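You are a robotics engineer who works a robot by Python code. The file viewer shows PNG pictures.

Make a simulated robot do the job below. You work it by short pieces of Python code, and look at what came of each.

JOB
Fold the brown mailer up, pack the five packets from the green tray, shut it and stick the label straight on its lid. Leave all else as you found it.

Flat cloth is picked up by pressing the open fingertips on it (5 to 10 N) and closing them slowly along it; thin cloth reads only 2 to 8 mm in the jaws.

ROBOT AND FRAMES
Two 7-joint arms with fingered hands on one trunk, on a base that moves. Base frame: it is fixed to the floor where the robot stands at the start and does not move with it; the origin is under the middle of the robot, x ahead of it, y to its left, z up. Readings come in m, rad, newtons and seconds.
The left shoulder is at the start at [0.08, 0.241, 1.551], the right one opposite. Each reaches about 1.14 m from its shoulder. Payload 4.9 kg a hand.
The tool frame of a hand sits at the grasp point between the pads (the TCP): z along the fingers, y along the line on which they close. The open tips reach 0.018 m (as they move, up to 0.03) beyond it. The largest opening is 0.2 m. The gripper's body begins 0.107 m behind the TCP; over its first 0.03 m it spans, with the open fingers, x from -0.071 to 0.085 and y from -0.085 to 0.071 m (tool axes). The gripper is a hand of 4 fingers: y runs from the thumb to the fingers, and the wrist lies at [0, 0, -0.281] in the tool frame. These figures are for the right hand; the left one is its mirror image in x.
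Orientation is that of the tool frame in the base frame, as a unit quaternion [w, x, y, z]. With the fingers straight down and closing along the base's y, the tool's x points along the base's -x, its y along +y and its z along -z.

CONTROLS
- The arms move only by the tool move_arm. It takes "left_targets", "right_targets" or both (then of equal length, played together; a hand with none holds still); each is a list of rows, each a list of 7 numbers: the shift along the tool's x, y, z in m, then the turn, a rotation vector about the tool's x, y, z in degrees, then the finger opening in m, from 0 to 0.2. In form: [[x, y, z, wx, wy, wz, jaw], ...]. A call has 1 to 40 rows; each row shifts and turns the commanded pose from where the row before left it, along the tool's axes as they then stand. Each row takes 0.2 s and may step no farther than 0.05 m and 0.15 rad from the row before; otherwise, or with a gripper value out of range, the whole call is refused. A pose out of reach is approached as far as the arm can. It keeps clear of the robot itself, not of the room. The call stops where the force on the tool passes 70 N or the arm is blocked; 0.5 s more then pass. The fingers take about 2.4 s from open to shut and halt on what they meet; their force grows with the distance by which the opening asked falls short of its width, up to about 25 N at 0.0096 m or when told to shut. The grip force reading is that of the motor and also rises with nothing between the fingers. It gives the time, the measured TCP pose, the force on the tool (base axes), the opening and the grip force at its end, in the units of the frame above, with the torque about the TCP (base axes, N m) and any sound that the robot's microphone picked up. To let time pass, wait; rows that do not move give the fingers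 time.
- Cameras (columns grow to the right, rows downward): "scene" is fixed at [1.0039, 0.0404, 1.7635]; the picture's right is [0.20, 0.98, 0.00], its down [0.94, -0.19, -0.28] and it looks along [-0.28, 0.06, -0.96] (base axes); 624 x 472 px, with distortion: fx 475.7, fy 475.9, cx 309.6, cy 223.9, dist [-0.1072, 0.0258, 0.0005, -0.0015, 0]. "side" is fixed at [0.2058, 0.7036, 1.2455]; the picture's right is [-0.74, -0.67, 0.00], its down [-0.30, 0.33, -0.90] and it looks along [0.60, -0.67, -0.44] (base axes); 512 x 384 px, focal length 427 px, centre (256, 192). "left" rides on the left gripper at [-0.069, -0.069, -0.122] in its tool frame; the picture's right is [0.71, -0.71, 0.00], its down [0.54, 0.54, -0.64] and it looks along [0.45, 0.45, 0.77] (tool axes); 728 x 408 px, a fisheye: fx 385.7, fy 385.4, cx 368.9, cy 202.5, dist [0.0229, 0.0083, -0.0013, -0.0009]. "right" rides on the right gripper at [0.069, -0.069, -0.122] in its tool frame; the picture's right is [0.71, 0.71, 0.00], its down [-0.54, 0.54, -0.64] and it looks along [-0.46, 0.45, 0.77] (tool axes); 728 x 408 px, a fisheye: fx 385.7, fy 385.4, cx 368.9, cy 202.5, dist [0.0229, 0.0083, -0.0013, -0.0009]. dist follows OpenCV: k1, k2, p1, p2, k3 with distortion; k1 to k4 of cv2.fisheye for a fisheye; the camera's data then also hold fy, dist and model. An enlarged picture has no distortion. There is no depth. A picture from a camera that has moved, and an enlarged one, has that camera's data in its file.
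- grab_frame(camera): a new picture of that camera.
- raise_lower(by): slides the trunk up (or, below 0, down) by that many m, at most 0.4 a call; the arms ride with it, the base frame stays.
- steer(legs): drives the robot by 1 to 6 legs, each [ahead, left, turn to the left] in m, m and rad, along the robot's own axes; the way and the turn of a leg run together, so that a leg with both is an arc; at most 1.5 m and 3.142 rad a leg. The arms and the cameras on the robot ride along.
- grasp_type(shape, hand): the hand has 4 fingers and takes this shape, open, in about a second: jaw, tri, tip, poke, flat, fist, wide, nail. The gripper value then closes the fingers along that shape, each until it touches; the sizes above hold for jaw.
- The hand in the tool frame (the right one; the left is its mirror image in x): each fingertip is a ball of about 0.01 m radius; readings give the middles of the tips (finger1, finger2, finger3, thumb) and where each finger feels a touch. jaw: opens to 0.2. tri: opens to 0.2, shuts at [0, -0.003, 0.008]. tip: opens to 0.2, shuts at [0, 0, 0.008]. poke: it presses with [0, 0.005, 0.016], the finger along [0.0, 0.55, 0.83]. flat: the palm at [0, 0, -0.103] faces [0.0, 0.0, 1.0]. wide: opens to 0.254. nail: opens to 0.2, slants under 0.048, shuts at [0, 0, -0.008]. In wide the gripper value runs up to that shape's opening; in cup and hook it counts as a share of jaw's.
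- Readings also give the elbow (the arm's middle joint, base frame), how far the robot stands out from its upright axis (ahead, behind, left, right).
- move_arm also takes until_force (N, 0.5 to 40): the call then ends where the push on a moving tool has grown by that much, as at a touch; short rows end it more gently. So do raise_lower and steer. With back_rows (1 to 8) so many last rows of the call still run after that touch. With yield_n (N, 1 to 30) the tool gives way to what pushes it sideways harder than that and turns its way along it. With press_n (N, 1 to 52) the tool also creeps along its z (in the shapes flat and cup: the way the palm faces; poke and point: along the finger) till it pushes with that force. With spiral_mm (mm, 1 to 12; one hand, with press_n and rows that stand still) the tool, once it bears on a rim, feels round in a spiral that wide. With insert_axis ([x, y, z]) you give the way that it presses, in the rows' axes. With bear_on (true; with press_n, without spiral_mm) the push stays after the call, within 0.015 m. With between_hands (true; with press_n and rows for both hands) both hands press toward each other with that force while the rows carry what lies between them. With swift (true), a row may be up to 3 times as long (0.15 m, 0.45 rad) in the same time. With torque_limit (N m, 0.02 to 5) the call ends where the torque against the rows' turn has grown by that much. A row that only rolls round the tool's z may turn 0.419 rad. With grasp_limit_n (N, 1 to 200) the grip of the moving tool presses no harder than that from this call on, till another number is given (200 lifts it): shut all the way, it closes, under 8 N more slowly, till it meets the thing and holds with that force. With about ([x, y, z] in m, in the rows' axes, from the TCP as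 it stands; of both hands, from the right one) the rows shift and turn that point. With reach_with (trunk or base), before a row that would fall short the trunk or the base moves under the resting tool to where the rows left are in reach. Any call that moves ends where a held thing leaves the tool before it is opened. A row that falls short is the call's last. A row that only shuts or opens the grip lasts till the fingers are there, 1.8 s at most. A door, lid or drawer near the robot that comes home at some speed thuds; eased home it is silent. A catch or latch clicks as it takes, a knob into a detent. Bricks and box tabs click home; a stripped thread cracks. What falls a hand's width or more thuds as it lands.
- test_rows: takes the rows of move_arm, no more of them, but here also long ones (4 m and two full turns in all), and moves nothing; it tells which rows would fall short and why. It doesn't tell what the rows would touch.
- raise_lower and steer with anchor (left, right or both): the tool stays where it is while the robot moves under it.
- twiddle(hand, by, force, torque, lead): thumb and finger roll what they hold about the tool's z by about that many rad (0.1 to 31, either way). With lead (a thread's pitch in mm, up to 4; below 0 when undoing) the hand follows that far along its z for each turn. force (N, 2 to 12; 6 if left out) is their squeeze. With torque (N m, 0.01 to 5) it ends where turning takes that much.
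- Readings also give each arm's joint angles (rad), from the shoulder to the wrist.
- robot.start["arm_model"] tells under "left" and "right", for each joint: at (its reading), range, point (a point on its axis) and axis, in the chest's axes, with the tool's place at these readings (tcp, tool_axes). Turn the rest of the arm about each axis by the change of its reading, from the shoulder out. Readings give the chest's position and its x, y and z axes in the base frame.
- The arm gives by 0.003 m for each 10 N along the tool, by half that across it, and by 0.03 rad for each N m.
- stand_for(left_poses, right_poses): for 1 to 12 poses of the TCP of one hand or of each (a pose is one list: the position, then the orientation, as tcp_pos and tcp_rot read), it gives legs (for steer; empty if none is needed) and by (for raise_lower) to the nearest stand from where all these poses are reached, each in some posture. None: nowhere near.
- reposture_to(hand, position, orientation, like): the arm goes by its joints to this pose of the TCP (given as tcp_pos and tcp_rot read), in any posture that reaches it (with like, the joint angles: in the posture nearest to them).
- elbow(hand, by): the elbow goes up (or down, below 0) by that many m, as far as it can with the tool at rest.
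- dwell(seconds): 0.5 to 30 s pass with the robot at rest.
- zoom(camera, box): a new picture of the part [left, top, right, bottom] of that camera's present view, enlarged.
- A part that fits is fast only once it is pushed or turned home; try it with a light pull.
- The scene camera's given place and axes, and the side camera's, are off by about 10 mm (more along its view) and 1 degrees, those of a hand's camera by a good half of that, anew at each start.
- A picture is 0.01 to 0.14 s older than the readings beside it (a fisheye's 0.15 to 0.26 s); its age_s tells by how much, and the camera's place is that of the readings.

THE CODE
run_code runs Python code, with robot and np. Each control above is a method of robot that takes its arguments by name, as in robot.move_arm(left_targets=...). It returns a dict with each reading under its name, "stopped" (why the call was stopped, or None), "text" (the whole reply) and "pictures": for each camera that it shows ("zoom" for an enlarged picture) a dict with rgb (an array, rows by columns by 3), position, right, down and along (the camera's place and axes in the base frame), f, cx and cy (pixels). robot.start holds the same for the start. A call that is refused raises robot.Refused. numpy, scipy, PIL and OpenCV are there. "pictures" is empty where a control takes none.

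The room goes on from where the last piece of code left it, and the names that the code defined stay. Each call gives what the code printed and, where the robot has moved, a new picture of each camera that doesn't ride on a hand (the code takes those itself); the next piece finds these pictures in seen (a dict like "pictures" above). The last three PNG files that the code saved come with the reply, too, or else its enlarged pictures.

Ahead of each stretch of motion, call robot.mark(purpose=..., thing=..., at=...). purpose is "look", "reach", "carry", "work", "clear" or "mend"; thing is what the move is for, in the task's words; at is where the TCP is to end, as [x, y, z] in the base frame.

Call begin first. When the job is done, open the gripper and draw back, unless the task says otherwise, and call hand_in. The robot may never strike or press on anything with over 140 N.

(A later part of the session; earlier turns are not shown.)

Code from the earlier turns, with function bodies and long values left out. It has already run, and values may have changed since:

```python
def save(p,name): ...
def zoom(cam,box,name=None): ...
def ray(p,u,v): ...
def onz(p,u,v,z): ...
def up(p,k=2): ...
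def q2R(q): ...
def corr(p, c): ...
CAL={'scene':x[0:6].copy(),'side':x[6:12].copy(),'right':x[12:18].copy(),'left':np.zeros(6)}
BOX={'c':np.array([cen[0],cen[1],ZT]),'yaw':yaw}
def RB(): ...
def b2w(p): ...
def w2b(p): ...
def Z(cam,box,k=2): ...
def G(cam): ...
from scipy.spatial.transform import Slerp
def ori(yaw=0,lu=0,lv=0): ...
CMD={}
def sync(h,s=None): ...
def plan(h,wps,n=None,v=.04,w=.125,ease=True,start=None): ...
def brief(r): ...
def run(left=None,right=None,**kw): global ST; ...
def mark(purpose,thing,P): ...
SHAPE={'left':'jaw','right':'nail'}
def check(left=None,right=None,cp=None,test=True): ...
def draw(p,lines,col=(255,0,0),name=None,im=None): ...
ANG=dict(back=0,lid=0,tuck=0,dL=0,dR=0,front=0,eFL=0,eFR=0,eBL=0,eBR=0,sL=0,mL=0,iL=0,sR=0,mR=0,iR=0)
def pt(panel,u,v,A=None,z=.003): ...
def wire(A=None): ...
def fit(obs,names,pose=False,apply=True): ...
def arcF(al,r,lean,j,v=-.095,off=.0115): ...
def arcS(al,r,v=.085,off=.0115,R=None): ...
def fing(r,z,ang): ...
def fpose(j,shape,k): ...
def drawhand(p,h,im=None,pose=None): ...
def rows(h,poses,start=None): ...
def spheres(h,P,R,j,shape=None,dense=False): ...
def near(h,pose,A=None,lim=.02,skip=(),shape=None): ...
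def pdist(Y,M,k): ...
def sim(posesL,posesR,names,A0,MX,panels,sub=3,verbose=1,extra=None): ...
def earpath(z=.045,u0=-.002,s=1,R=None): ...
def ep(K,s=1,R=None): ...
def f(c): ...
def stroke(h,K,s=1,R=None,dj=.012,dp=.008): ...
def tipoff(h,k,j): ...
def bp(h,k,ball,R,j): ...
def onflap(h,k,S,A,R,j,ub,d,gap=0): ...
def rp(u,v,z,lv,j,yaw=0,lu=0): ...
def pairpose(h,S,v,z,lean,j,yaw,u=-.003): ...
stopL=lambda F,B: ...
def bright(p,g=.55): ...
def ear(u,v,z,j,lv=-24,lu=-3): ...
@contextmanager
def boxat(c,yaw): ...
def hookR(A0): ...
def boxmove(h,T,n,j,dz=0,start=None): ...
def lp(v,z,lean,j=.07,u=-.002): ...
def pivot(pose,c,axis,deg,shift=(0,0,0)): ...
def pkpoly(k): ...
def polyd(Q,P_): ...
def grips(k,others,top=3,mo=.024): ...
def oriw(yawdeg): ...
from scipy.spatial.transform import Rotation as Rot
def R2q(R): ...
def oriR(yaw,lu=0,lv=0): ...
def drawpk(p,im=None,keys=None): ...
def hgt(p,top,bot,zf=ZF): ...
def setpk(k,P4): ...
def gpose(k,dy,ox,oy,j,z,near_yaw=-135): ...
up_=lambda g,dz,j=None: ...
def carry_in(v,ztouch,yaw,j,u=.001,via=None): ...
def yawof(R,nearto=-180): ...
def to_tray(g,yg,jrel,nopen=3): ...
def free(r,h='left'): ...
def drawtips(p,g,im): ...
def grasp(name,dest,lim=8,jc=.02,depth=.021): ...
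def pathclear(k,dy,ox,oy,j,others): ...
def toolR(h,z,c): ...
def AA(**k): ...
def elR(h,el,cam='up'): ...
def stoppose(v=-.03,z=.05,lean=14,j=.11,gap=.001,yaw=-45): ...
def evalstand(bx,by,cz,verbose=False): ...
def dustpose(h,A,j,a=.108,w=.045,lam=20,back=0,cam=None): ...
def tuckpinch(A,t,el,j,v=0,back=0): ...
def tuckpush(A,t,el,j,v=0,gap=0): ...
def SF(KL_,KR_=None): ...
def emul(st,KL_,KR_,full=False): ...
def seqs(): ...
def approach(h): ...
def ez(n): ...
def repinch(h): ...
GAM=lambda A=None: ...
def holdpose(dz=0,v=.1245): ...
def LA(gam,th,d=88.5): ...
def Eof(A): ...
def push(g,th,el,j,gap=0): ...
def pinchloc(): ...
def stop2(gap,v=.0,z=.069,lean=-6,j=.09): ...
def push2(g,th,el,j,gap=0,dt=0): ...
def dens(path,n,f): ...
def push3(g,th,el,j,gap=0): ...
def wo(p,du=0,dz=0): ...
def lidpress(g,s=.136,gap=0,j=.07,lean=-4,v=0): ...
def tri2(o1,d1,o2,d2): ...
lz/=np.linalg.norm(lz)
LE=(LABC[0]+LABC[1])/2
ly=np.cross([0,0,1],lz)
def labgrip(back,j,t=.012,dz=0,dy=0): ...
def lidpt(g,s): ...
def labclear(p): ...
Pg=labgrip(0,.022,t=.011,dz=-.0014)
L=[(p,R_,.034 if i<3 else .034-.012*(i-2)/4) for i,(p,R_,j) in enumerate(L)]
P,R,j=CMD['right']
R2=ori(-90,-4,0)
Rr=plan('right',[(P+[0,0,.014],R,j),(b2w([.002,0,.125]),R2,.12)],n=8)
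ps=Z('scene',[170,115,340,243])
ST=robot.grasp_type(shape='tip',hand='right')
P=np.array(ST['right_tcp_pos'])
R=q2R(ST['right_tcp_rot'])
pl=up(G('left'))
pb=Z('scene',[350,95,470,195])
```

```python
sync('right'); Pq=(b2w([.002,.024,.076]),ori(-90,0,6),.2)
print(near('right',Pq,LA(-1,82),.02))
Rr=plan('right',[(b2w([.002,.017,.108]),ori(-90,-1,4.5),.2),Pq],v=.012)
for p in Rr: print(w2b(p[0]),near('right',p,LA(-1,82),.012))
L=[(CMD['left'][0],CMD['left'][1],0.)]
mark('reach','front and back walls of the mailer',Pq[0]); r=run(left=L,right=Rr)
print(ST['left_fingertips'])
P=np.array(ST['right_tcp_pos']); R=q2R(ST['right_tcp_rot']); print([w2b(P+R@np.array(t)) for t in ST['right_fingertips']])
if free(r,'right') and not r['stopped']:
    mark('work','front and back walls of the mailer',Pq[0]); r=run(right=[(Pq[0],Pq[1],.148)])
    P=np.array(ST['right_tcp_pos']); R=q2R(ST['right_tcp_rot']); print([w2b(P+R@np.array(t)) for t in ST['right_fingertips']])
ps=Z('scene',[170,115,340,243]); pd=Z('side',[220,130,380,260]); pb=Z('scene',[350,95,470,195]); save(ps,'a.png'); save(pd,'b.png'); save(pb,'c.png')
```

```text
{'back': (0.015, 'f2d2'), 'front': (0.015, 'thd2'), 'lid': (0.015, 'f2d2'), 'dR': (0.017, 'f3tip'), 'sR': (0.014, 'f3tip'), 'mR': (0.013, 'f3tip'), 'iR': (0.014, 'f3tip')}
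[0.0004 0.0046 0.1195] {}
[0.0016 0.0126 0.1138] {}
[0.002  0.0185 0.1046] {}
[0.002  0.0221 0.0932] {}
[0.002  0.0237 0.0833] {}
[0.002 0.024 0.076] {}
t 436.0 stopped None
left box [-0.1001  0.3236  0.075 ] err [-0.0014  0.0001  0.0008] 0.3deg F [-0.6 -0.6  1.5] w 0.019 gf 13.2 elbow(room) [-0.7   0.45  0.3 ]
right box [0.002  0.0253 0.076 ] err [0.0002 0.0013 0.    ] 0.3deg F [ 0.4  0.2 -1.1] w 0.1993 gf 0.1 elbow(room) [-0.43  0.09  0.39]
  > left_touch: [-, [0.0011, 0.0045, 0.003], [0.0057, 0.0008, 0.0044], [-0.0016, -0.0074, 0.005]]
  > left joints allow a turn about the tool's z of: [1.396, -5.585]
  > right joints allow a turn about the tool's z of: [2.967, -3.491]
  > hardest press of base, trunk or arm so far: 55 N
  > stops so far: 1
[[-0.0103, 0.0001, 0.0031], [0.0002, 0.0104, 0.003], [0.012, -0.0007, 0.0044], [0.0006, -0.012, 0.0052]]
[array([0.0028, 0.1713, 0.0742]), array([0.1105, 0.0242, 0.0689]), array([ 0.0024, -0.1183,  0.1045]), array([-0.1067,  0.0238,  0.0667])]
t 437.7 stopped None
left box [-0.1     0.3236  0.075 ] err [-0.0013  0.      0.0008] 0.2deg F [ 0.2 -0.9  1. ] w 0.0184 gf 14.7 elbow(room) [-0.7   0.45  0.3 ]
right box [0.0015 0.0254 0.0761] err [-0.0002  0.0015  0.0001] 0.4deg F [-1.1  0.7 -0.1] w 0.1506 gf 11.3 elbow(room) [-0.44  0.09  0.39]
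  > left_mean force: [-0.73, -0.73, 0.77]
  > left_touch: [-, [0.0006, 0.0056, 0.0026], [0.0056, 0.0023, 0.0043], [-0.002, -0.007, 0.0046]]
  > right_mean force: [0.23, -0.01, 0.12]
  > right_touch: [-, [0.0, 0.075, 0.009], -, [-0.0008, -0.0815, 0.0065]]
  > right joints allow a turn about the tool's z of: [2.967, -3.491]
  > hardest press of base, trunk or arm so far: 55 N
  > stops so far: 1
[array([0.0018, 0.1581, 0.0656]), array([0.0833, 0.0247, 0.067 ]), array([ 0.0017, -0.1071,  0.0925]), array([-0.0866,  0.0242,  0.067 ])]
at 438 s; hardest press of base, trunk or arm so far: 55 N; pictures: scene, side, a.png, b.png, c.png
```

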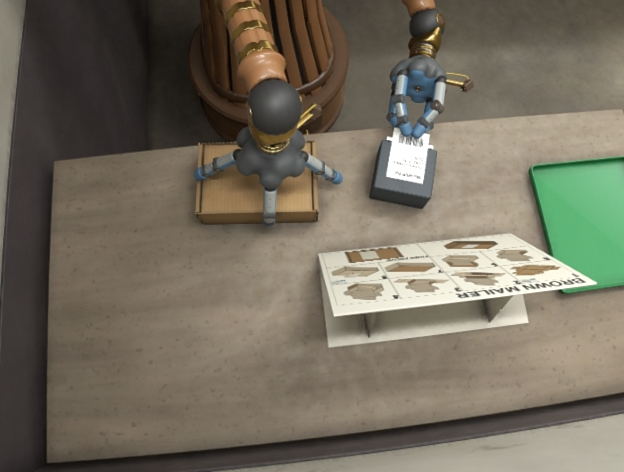

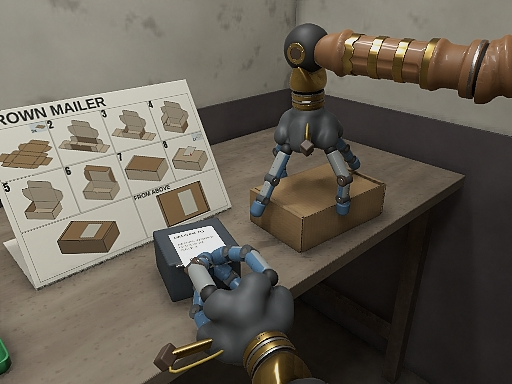

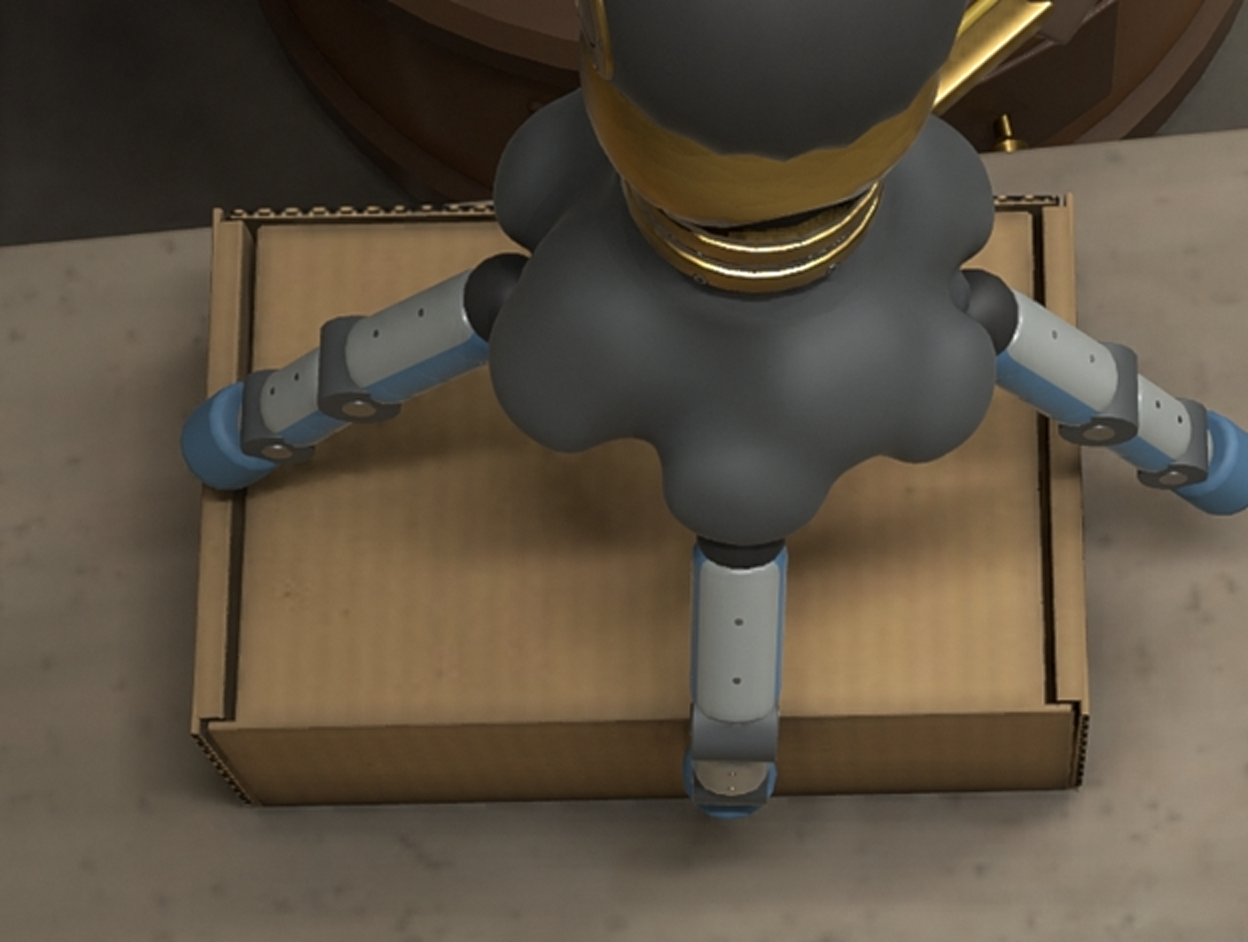

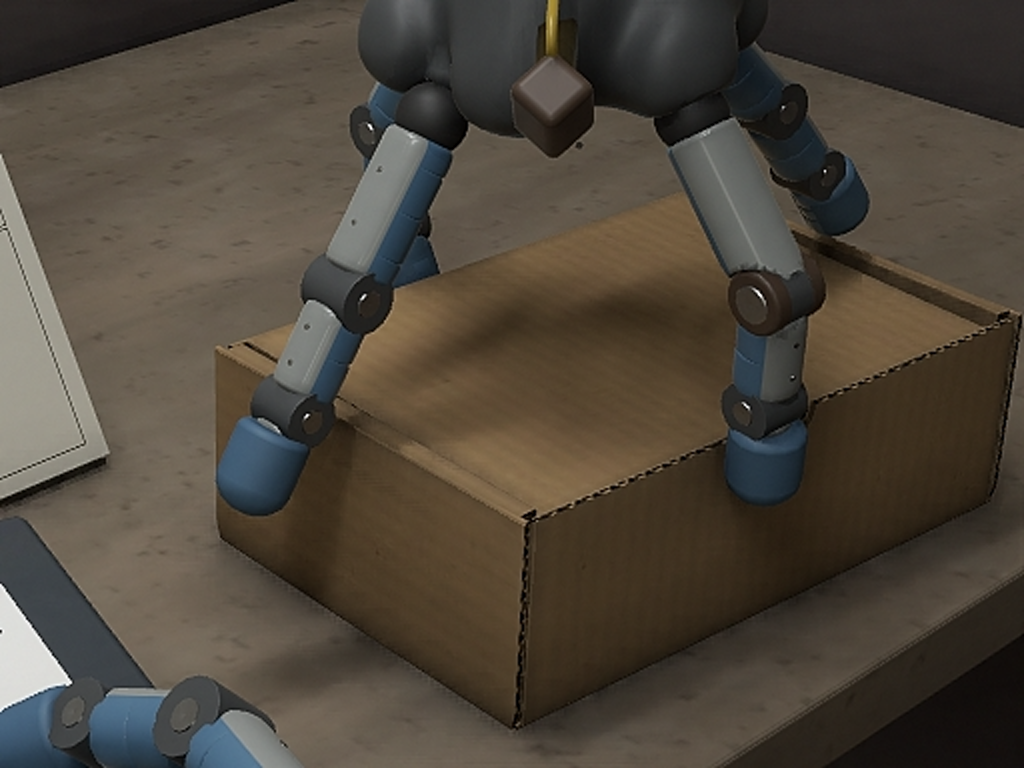

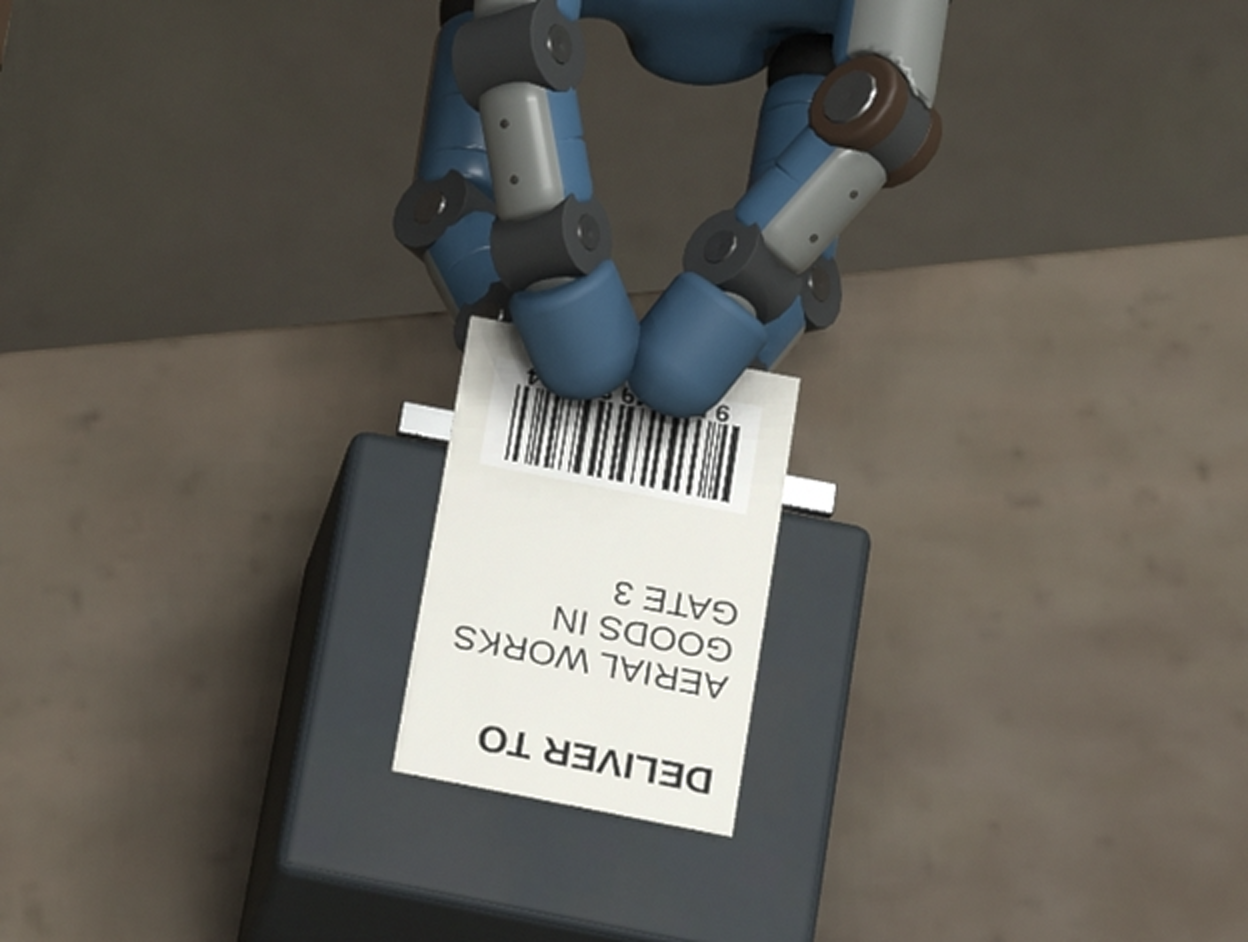

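```python
mark('clear','mailer',b2w([.01,.01,.125])); r=run(right=[(Pq[0],Pq[1],.2)])
P,R,_=CMD['left']
L=[(P-lz*a+[0,0,b],R,0.) for a,b in[(0,.001),(.0003,.003),(.001,.0055),(.002,.009),(.0035,.013),(.005,.017),(.0065,.021),(.008,.025)]]
Rr=plan('right',[(b2w([.003,.022,.108]),ori(-90,0,4),.2)],n=8)
mark('carry','label',L[-1][0]); r=run(left=L,right=Rr,until_force=7); print(ST['left_fingertips'])
ps=Z('scene',[170,95,470,243]); pd=Z('side',[140,150,400,345]); pl=up(G('left')); save(ps,'a.png'); save(pd,'b.png'); save(pl,'c.png')
```

```text
t 439.6 stopped None
left box [-0.1     0.3237  0.075 ] err [-0.0013  0.0001  0.0008] 0.2deg F [-0.4 -0.9  0.8] w 0.0184 gf 14.2 elbow(room) [-0.7   0.45  0.3 ]
right box [0.0017 0.0253 0.0761] err [0.     0.0014 0.0001] 0.4deg F [-0.5  0.2 -0.5] w 0.199 gf 0.1 elbow(room) [-0.44  0.09  0.39]
  > left_mean force: [-0.54, -0.95, 0.38]
  > left_touch: [-, [0.0006, 0.0042, 0.0033], [0.0056, 0.0024, 0.0039], [-0.0019, -0.0068, 0.0045]]
  > right_mean force: [-0.06, -0.04, 0.07]
  > right joints allow a turn about the tool's z of: [2.967, -3.491]
  > hardest press of base, trunk or arm so far: 55 N
  > stops so far: 1
t 441.6 stopped None
left box [-0.1095  0.3249  0.099 ] err [-0.0031 -0.0001 -0.0002] 0.3deg F [0.  0.3 0.1] w 0.0175 gf 14.4 elbow(room) [-0.73  0.46  0.3 ]
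right box [0.0033 0.0245 0.109 ] err [0.0008 0.0024 0.001 ] 0.3deg F [-0.3  0.6  0.2] w 0.1989 gf 0.1 elbow(room) [-0.44  0.1   0.38]
  > left_touch: [-, [0.0009, 0.0052, 0.003], [0.006, 0.002, 0.0043], [-0.002, -0.0075, 0.006]]
  > left joints allow a turn about the tool's z of: [1.571, -5.585]
  > right joints allow a turn about the tool's z of: [3.142, -3.491]
  > hardest press of base, trunk or arm so far: 55 N
  > stops so far: 1
[[-0.0107, -0.0007, 0.0027], [0.0002, 0.0104, 0.003], [0.0113, -0.0011, 0.0045], [0.0006, -0.012, 0.0052]]
at 442 s; hardest press of base, trunk or arm so far: 55 N; pictures: scene, side, a.png, b.png, c.png
```

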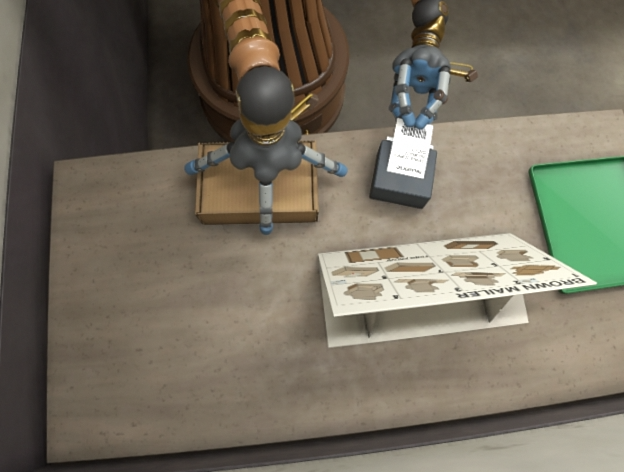

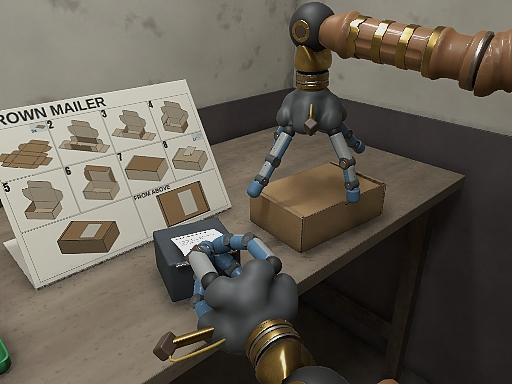

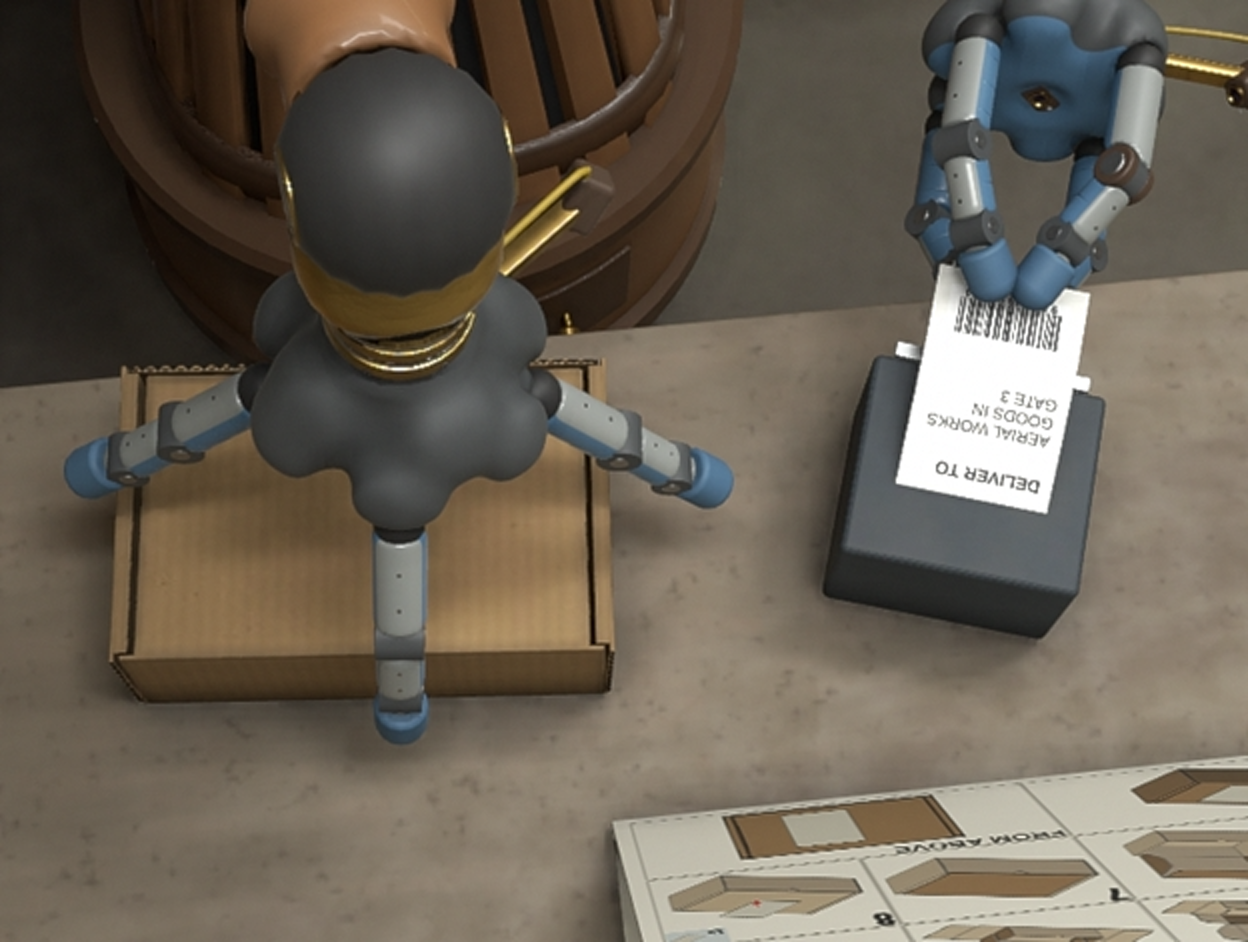

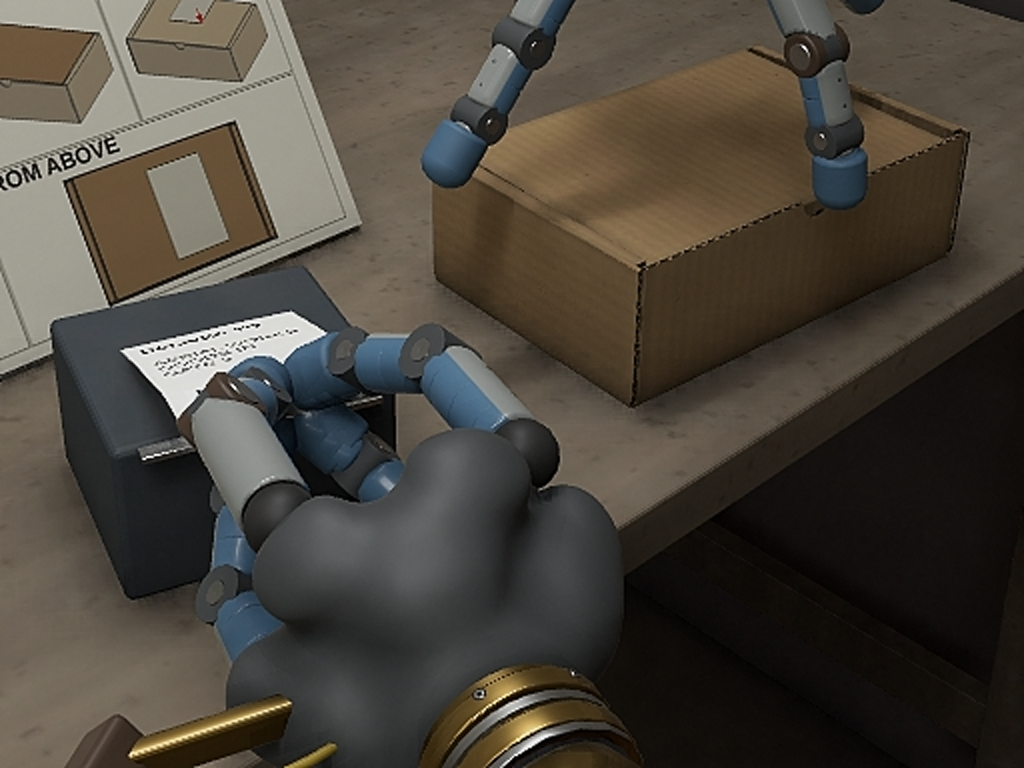

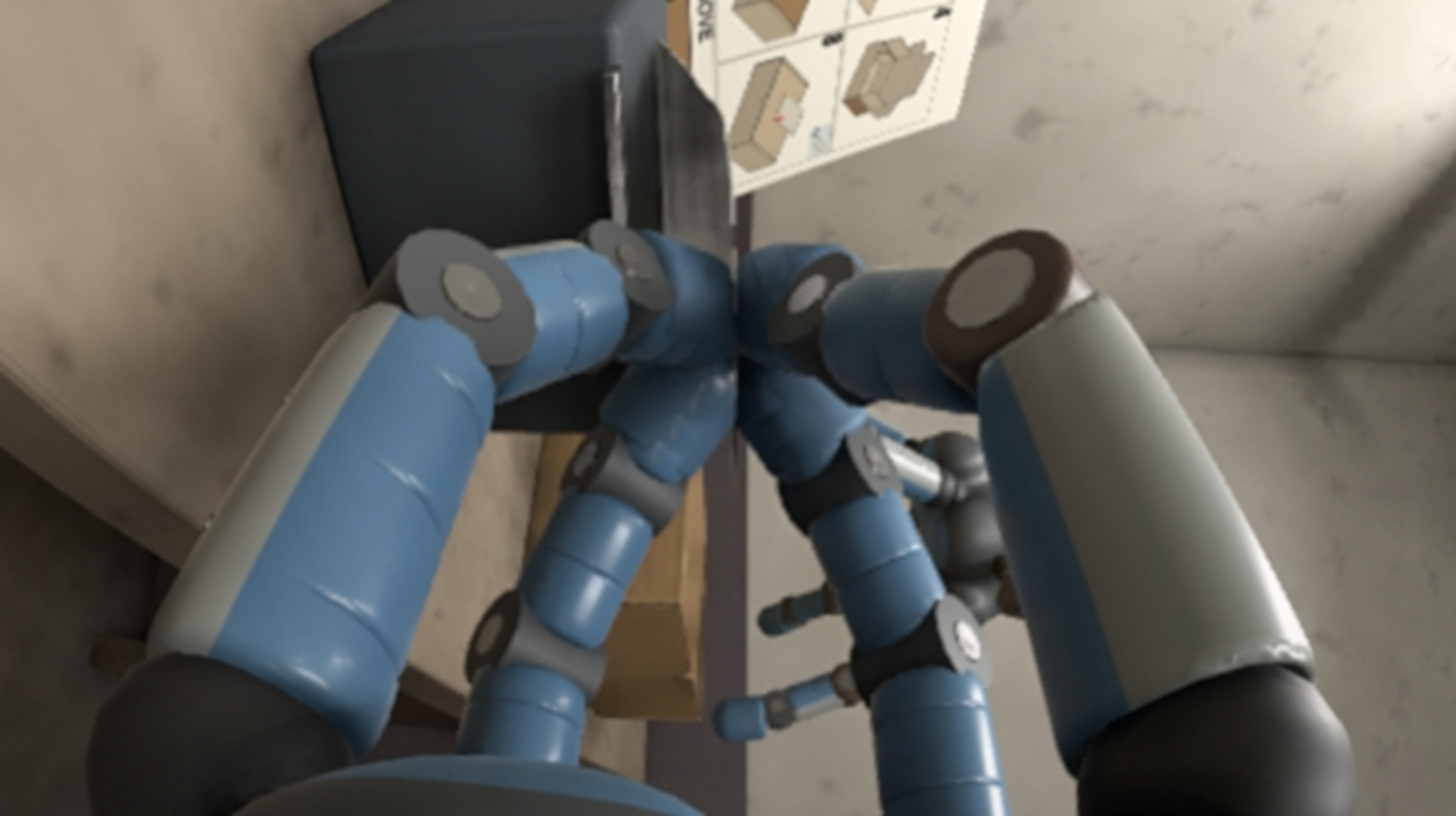

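```python
pa=Z('side',[155,210,255,285]); pb=Z('scene',[360,100,470,183]); ps=Z('scene',[170,115,340,243])
pz=corr(zoom('left',[280,0,420,140]),CAL['left'])
save(pa,'a.png'); save(pb,'b.png'); save(ps,'c.png')
```

```text
at 442 s; hardest press of base, trunk or arm so far: 55 N; pictures: a.png, b.png, c.png
```

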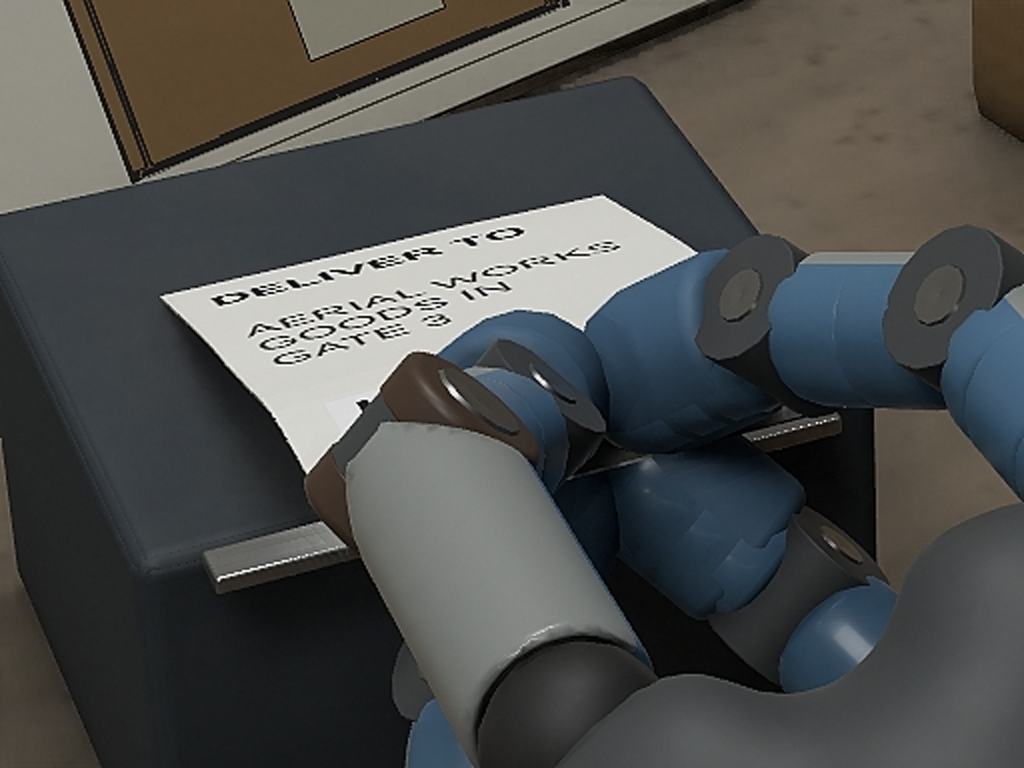

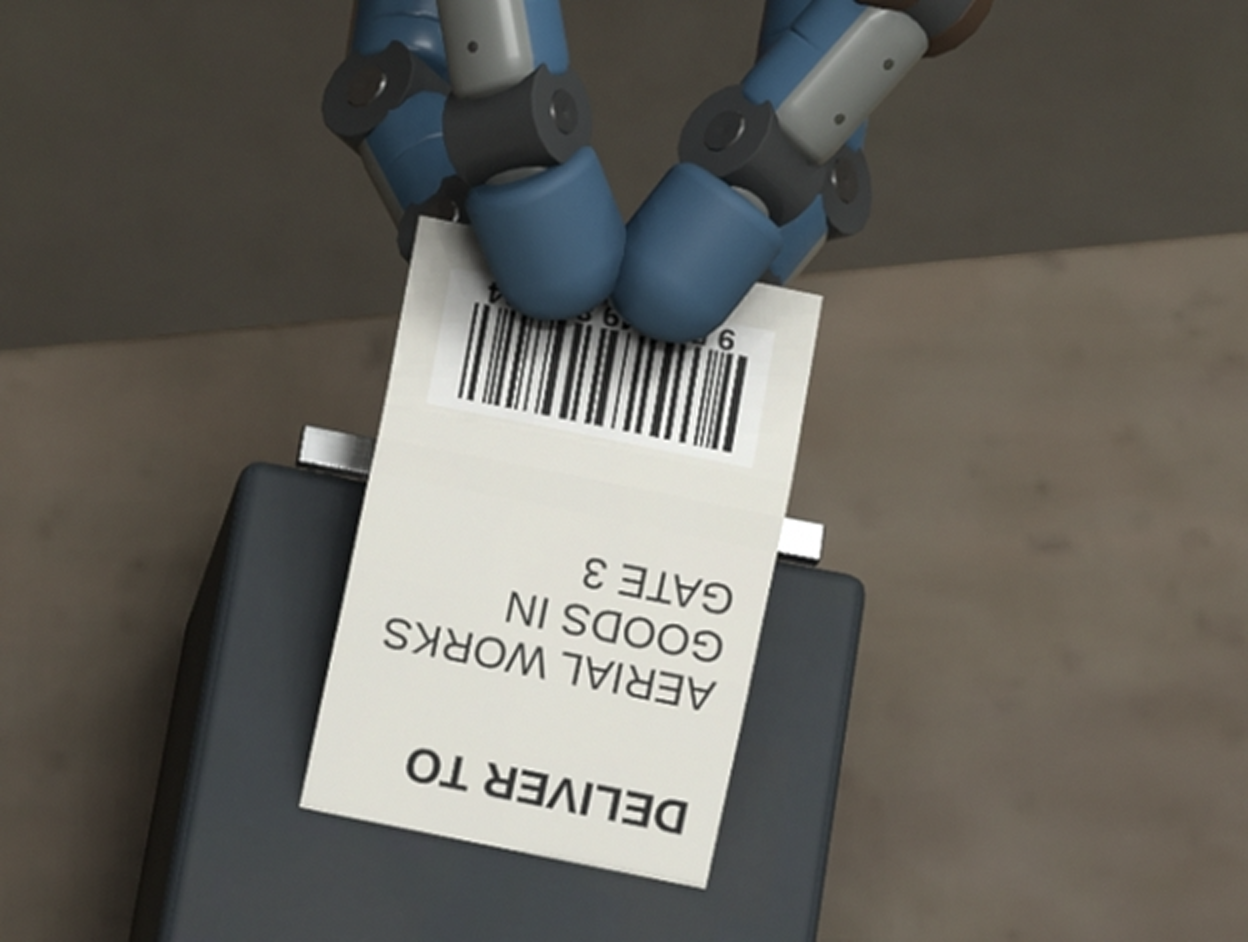

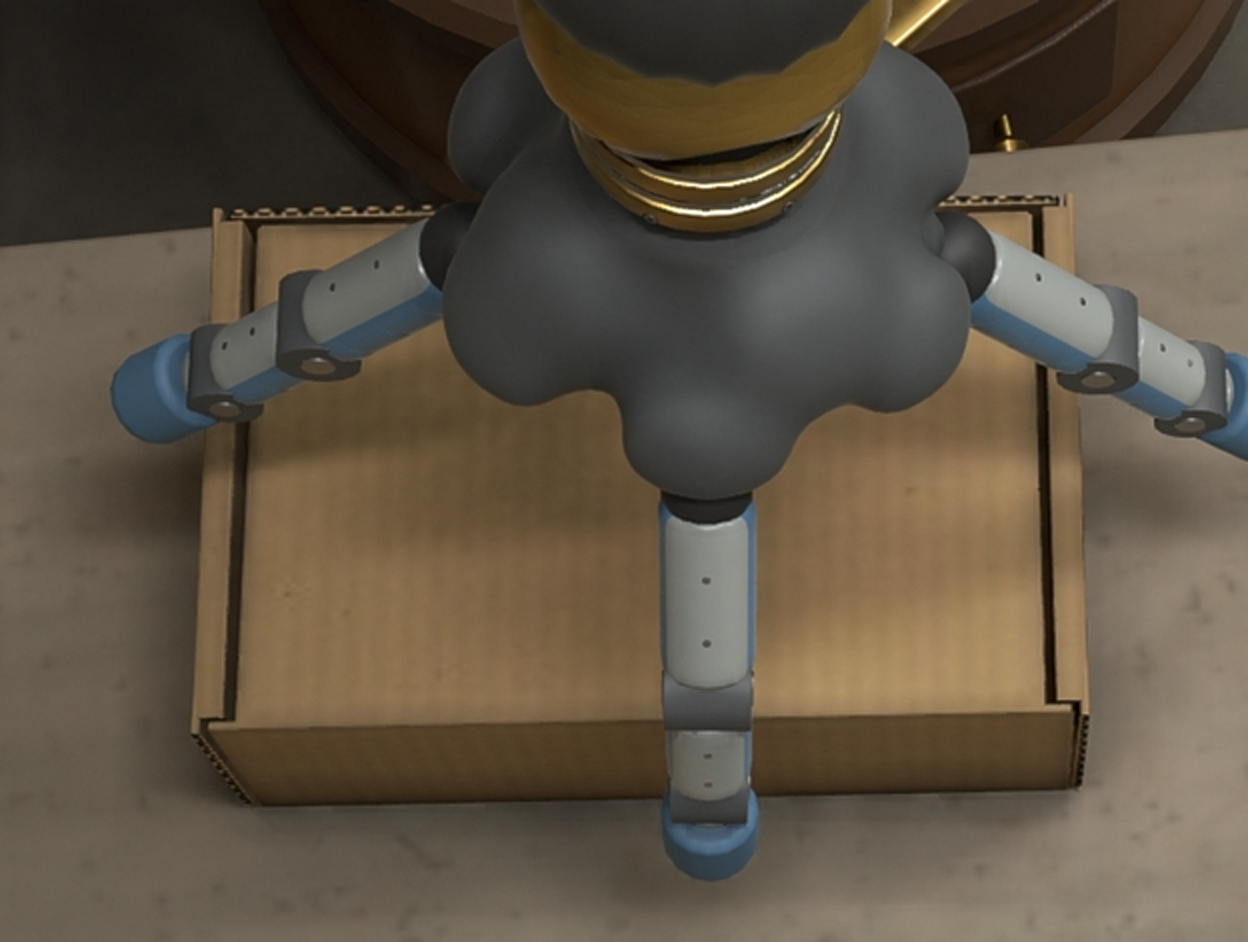

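```python
P=np.array(ST['left_tcp_pos']); R=q2R(ST['left_tcp_rot'])
fl=tri2(*ray(pa,160,297),*ray(pb,706,888)); fr=tri2(*ray(pa,602,195),*ray(pb,300,806)); print(fl,fr)
nr=onz(pb,420,215,P[2]+.0007); nl=onz(pb,823,296,P[2]+.0007)
zt=R[:,2]; yt=np.cross([0,0,1],zt)
for n_,q in dict(fl=fl[0],fr=fr[0],nl=nl,nr=nr).items(): print(n_,np.round([(q-P)@zt,(q-P)@yt,q[2]-P[2]],4))
print('hand yaw',np.degrees(np.arctan2(zt[1],zt[0])),'pitch',np.degrees(np.arcsin(zt[2])))
ANG['tuck']=89
obs=[(pd,'front',-.151,.118,644,264),(pd,'base',-.076,.12,634,400),(pd,'base',.076,.12,438,276),(pd,'front',-.151,-.118,962,134),
(ps,'lid',.301,-.11,259,228),(ps,'lid',.301,.11,1032,215),(ps,'base',.076,-.12,251,799),(ps,'base',.076,.12,1076,781),(ps,'lid',.151,.11,1046,705),(ps,'lid',.151,-.11,236,722),(ps,'front',-.151,.118,1058,205),(ps,'front',-.151,-.118,231,217)]
fit(obs,['lid','back','front'],pose=True); print(GAM(),np.degrees(BOX['yaw']))
for nm,(a,b) in dict(FR=(259,225),FL=(1032,212),BL=(1046,711),BR=(236,728)).items(): print(nm,w2b(onz(ps,a,b,.78+(.0765 if nm[0]=='F' else .079))))
print(pt('lid',.301,0,z=0),pt('lid',.151,0,z=0))
draw(ps,wire(),name='a.png')
```

```text
(array([0.7109, 0.353 , 0.8556]), np.float64(0.00036516869574515655)) (array([0.6802, 0.2839, 0.8558]), np.float64(0.00014473325950843172))
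fl [ 0.1088  0.0392 -0.0234]
fr [ 0.1086 -0.0364 -0.0232]
nl [-0.0011  0.0394  0.0007]
nr [-0.0019 -0.0362  0.0007]
hand yaw -23.83932098090655 pitch -0.002925393376347897
{'lid': np.float64(91.2), 'back': np.float64(91.2), 'front': np.float64(89.9)} pose [-2.1  0.4  0.5] res [-2.  4. -1.  5. -0.  1.  0. -1.  3. -0. -2. -1.  5. -0. -2.  2. -4.  2.  1.  0.  0. -1. -3.  2.]
-2.4273349269625015 -10.591363673288406
FR [-0.0725 -0.1092  0.0765]
FL [-0.0722  0.1105  0.0765]
BL [0.0771 0.1111 0.079 ]
BR [ 0.0775 -0.1092  0.079 ]
[-0.0755  0.      0.0716] [0.0744 0.     0.078 ]
at 442 s; hardest press of base, trunk or arm so far: 55 N; pictures: a.png
```

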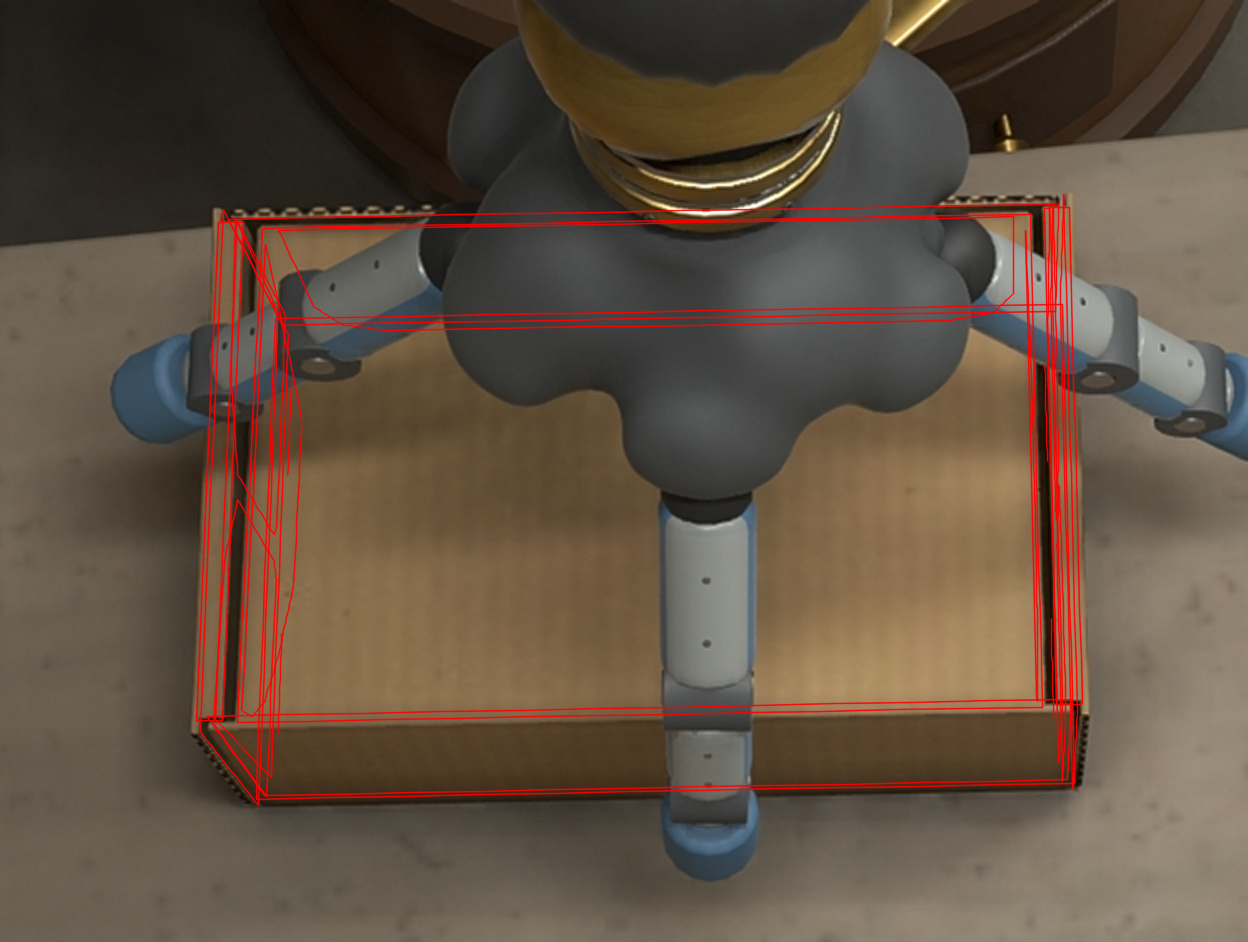

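```python
ANG.update(lid=90.6)
def lay(u,z,el,j=0.,v=-.0197): return (b2w([u,v,z]),elR('left',el,'left')[0],j)
for el in(10,15,20,25,30):
    for z in(.098,.104):
        print(el,z,near('left',lay(-.0495,z,el,.003),ANG,.015),'| open',near('left',lay(-.0495,z,el,.03),ANG,.015))
```

```text
10 0.098 {'front': (-0.008, 'f1m2'), 'lid': (-0.004, 'f2m2'), 'tuck': (-0.004, 'f1m2')} | open {'front': (-0.012, 'f1m2'), 'lid': (-0.011, 'f1m2'), 'tuck': (-0.011, 'f1m2')}
10 0.104 {'front': (-0.002, 'f1m2'), 'lid': (0.002, 'f1mid'), 'tuck': (0.002, 'f1mid')} | open {'front': (-0.01, 'f1m2'), 'lid': (-0.006, 'f1m2'), 'tuck': (-0.006, 'f1m2')}
15 0.098 {'front': (-0.006, 'f2m2'), 'lid': (-0.001, 'f1m2'), 'tuck': (-0.001, 'f2m2')} | open {'front': (-0.009, 'f1m2'), 'lid': (-0.008, 'f1dip'), 'tuck': (-0.008, 'f1m2')}
15 0.104 {'front': (-0.0, 'f1m2'), 'lid': (0.005, 'f1m2'), 'tuck': (0.005, 'f1m2')} | open {'front': (-0.007, 'f1m2'), 'lid': (-0.003, 'f1m2'), 'tuck': (-0.003, 'f1m2')}
20 0.098 {'front': (-0.004, 'f1m2'), 'lid': (0.001, 'f1dip'), 'tuck': (0.001, 'f1m2')} | open {'front': (-0.008, 'f2dip'), 'lid': (-0.007, 'f1tip'), 'tuck': (-0.005, 'f2dip')}
20 0.104 {'front': (0.002, 'f1m2'), 'lid': (0.007, 'f1dip'), 'tuck': (0.007, 'f1m2')} | open {'front': (-0.004, 'f1m2'), 'lid': (-0.001, 'f1tip'), 'tuck': (0.0, 'f2dip')}
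25 0.098 {'front': (-0.001, 'f1m2'), 'lid': (0.002, 'f1tip'), 'tuck': (0.004, 'f1m2')} | open {'front': (-0.008, 'f2dip'), 'lid': (-0.007, 'f1tip'), 'tuck': (-0.004, 'f2dip')}
25 0.104 {'front': (0.005, 'f1m2'), 'lid': (0.008, 'f1tip'), 'tuck': (0.01, 'f1m2')} | open {'front': (-0.002, 'f2dip'), 'lid': (-0.001, 'f1tip'), 'tuck': (0.002, 'f2dip')}
30 0.098 {'front': (0.001, 'f1dip'), 'lid': (0.002, 'f1tip'), 'tuck': (0.005, 'f1dip')} | open {'front': (-0.007, 'f2dip'), 'lid': (-0.006, 'f1tip'), 'tuck': (-0.002, 'f2dip')}
30 0.104 {'front': (0.007, 'f1dip'), 'lid': (0.008, 'f1tip'), 'tuck': (0.011, 'f1dip')} | open {'front': (-0.001, 'f2dip'), 'lid': (-0.0, 'f1tip'), 'tuck': (0.004, 'f2dip')}
at 442 s; hardest press of base, trunk or arm so far: 55 N; pictures: none, as the robot has not moved
```

```python
sync('left'); sync('right'); P,R,_=CMD['left']; Ph=lay(-.04,.166,6)
sl=Slerp([0,1],Rot.from_matrix([R,Ph[1]]))
L=plan('left',[(P+[0,0,.035]+RB()@np.array([.002,-.012,0]),sl(.08).as_matrix(),0.),(b2w([-.085,.21,.168]),sl(.4).as_matrix(),0.),Ph],v=.027)
Pw=(b2w([.115,-.135,.135]),ori(-135,10,0),.2)
Rr=plan('right',[(b2w([.025,-.01,.135]),ori(-100,2,3),.2),Pw],n=10)
check(left=L,right=Rr); print(min(min([v[0] for v in near('right',p,ANG,.05).values()]+[1]) for p in Rr),min(min([v[0] for v in near('left',p,ANG,.05).values()]+[1]) for p in L))
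```

```text
rows 17 {('left', 'printer'): (0.006, 0), 'hands': (0.056, 16)}
  q end {'left': array([ 1.2 , -0.61, -1.17,  1.4 , -0.77,  0.26, -2.2 ]), 'right': array([ 0.05,  0.83,  0.  ,  0.67,  0.02, -1.68,  0.92])}
  test: every row is in reach
left fingertips at the last pose, as now bent (base frame): [[0.601, 0.018, 0.938], [0.599, 0.003, 0.938], [0.601, 0.002, 0.953], [0.605, 0.017, 0.953]]
right fingertips at the last pose, as now bent (base frame): [[0.845, -0.052, 0.907], [0.785, -0.224, 0.891], [0.61, -0.215, 0.941], [0.664, -0.043, 0.919]]
0.029 0.047
at 442 s; hardest press of base, trunk or arm so far: 55 N; pictures: scene, side
```

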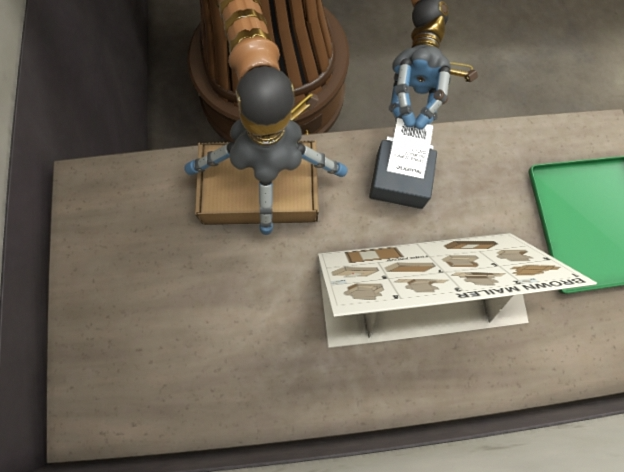

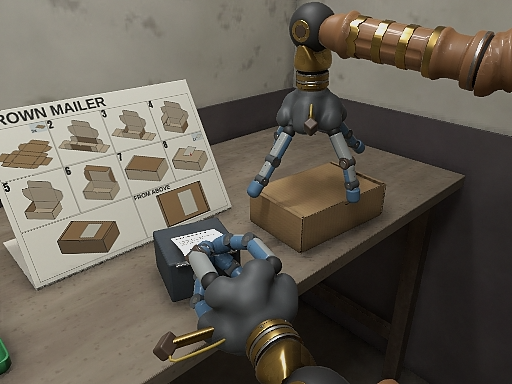

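```python
Pw=(b2w([.10,-.125,.135]),ori(-135,8,0),.045)
mark('carry','label',Ph[0])
ST=robot.grasp_type(shape='jaw',hand='right'); SHAPE['right']='jaw'; brief(ST)
Rr=plan('right',[(b2w([.025,-.01,.132]),ori(-100,2,3),.15),Pw],n=11)
check(left=L,right=Rr,test=False)
r=run(left=L,right=Rr); print(ST['left_fingertips'])
ps=Z('scene',[170,100,340,228]); pd=Z('side',[220,100,420,250]); pl=up(G('left')); save(ps,'a.png'); save(pd,'b.png'); save(pl,'c.png')
```

```text
t 442.6 stopped None
left box [-0.1043  0.3258  0.0991] err [0.0005 0.     0.0001] 0.1deg F [0.5 0.8 0. ] w 0.0177 gf 14.2 elbow(room) [-0.73  0.46  0.3 ]
right box [0.0058 0.0245 0.1087] err [ 0.0001  0.     -0.0003] 0.0deg F [-0.2  0.1  0. ] w 0.1999 gf 0.2 elbow(room) [-0.44  0.1   0.38]
  > left_touch: [-, [0.0007, 0.0036, 0.0045], [0.0064, 0.0018, 0.0036], [-0.0016, -0.0073, 0.005]]
  > hardest press of base, trunk or arm so far: 55 N
  > stops so far: 1
rows 17 {('left', 'printer'): (0.006, 0), 'hands': (0.079, 16)}
  q end {'left': array([ 1.19, -0.61, -1.17,  1.4 , -0.77,  0.26, -2.2 ]), 'right': array([ 0.03,  0.73,  0.  ,  0.85,  0.02, -1.73,  0.94])}
t 447.4 stopped None
left box [-0.0376 -0.0181  0.1647] err [ 0.0026  0.0012 -0.0013] 0.6deg F [-0.3 -0.8  0.1] w 0.0178 gf 14.0 elbow(room) [-0.73  0.22  0.36]
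right box [ 0.1013 -0.1265  0.1324] err [ 0.001  -0.0017 -0.0026] 0.2deg F [ 0.5 -0.7  0.6] w 0.0442 gf 0.1 elbow(room) [-0.32  0.04  0.47]
  > left_touch: [-, [0.0011, 0.0043, 0.0026], [0.0055, 0.0018, 0.0035], [-0.0026, -0.0062, 0.005]]
  > left joints allow a turn about the tool's z of: [1.047, -6.283]
  > right joints allow a turn about the tool's z of: [2.443, -4.014]
  > hardest press of base, trunk or arm so far: 55 N
  > stops so far: 1
[[-0.0107, -0.0007, 0.0027], [0.0001, 0.0086, 0.0019], [0.0113, -0.0011, 0.0045], [0.0006, -0.012, 0.0052]]
at 447 s; hardest press of base, trunk or arm so far: 55 N; pictures: scene, side, a.png, b.png, c.png
```

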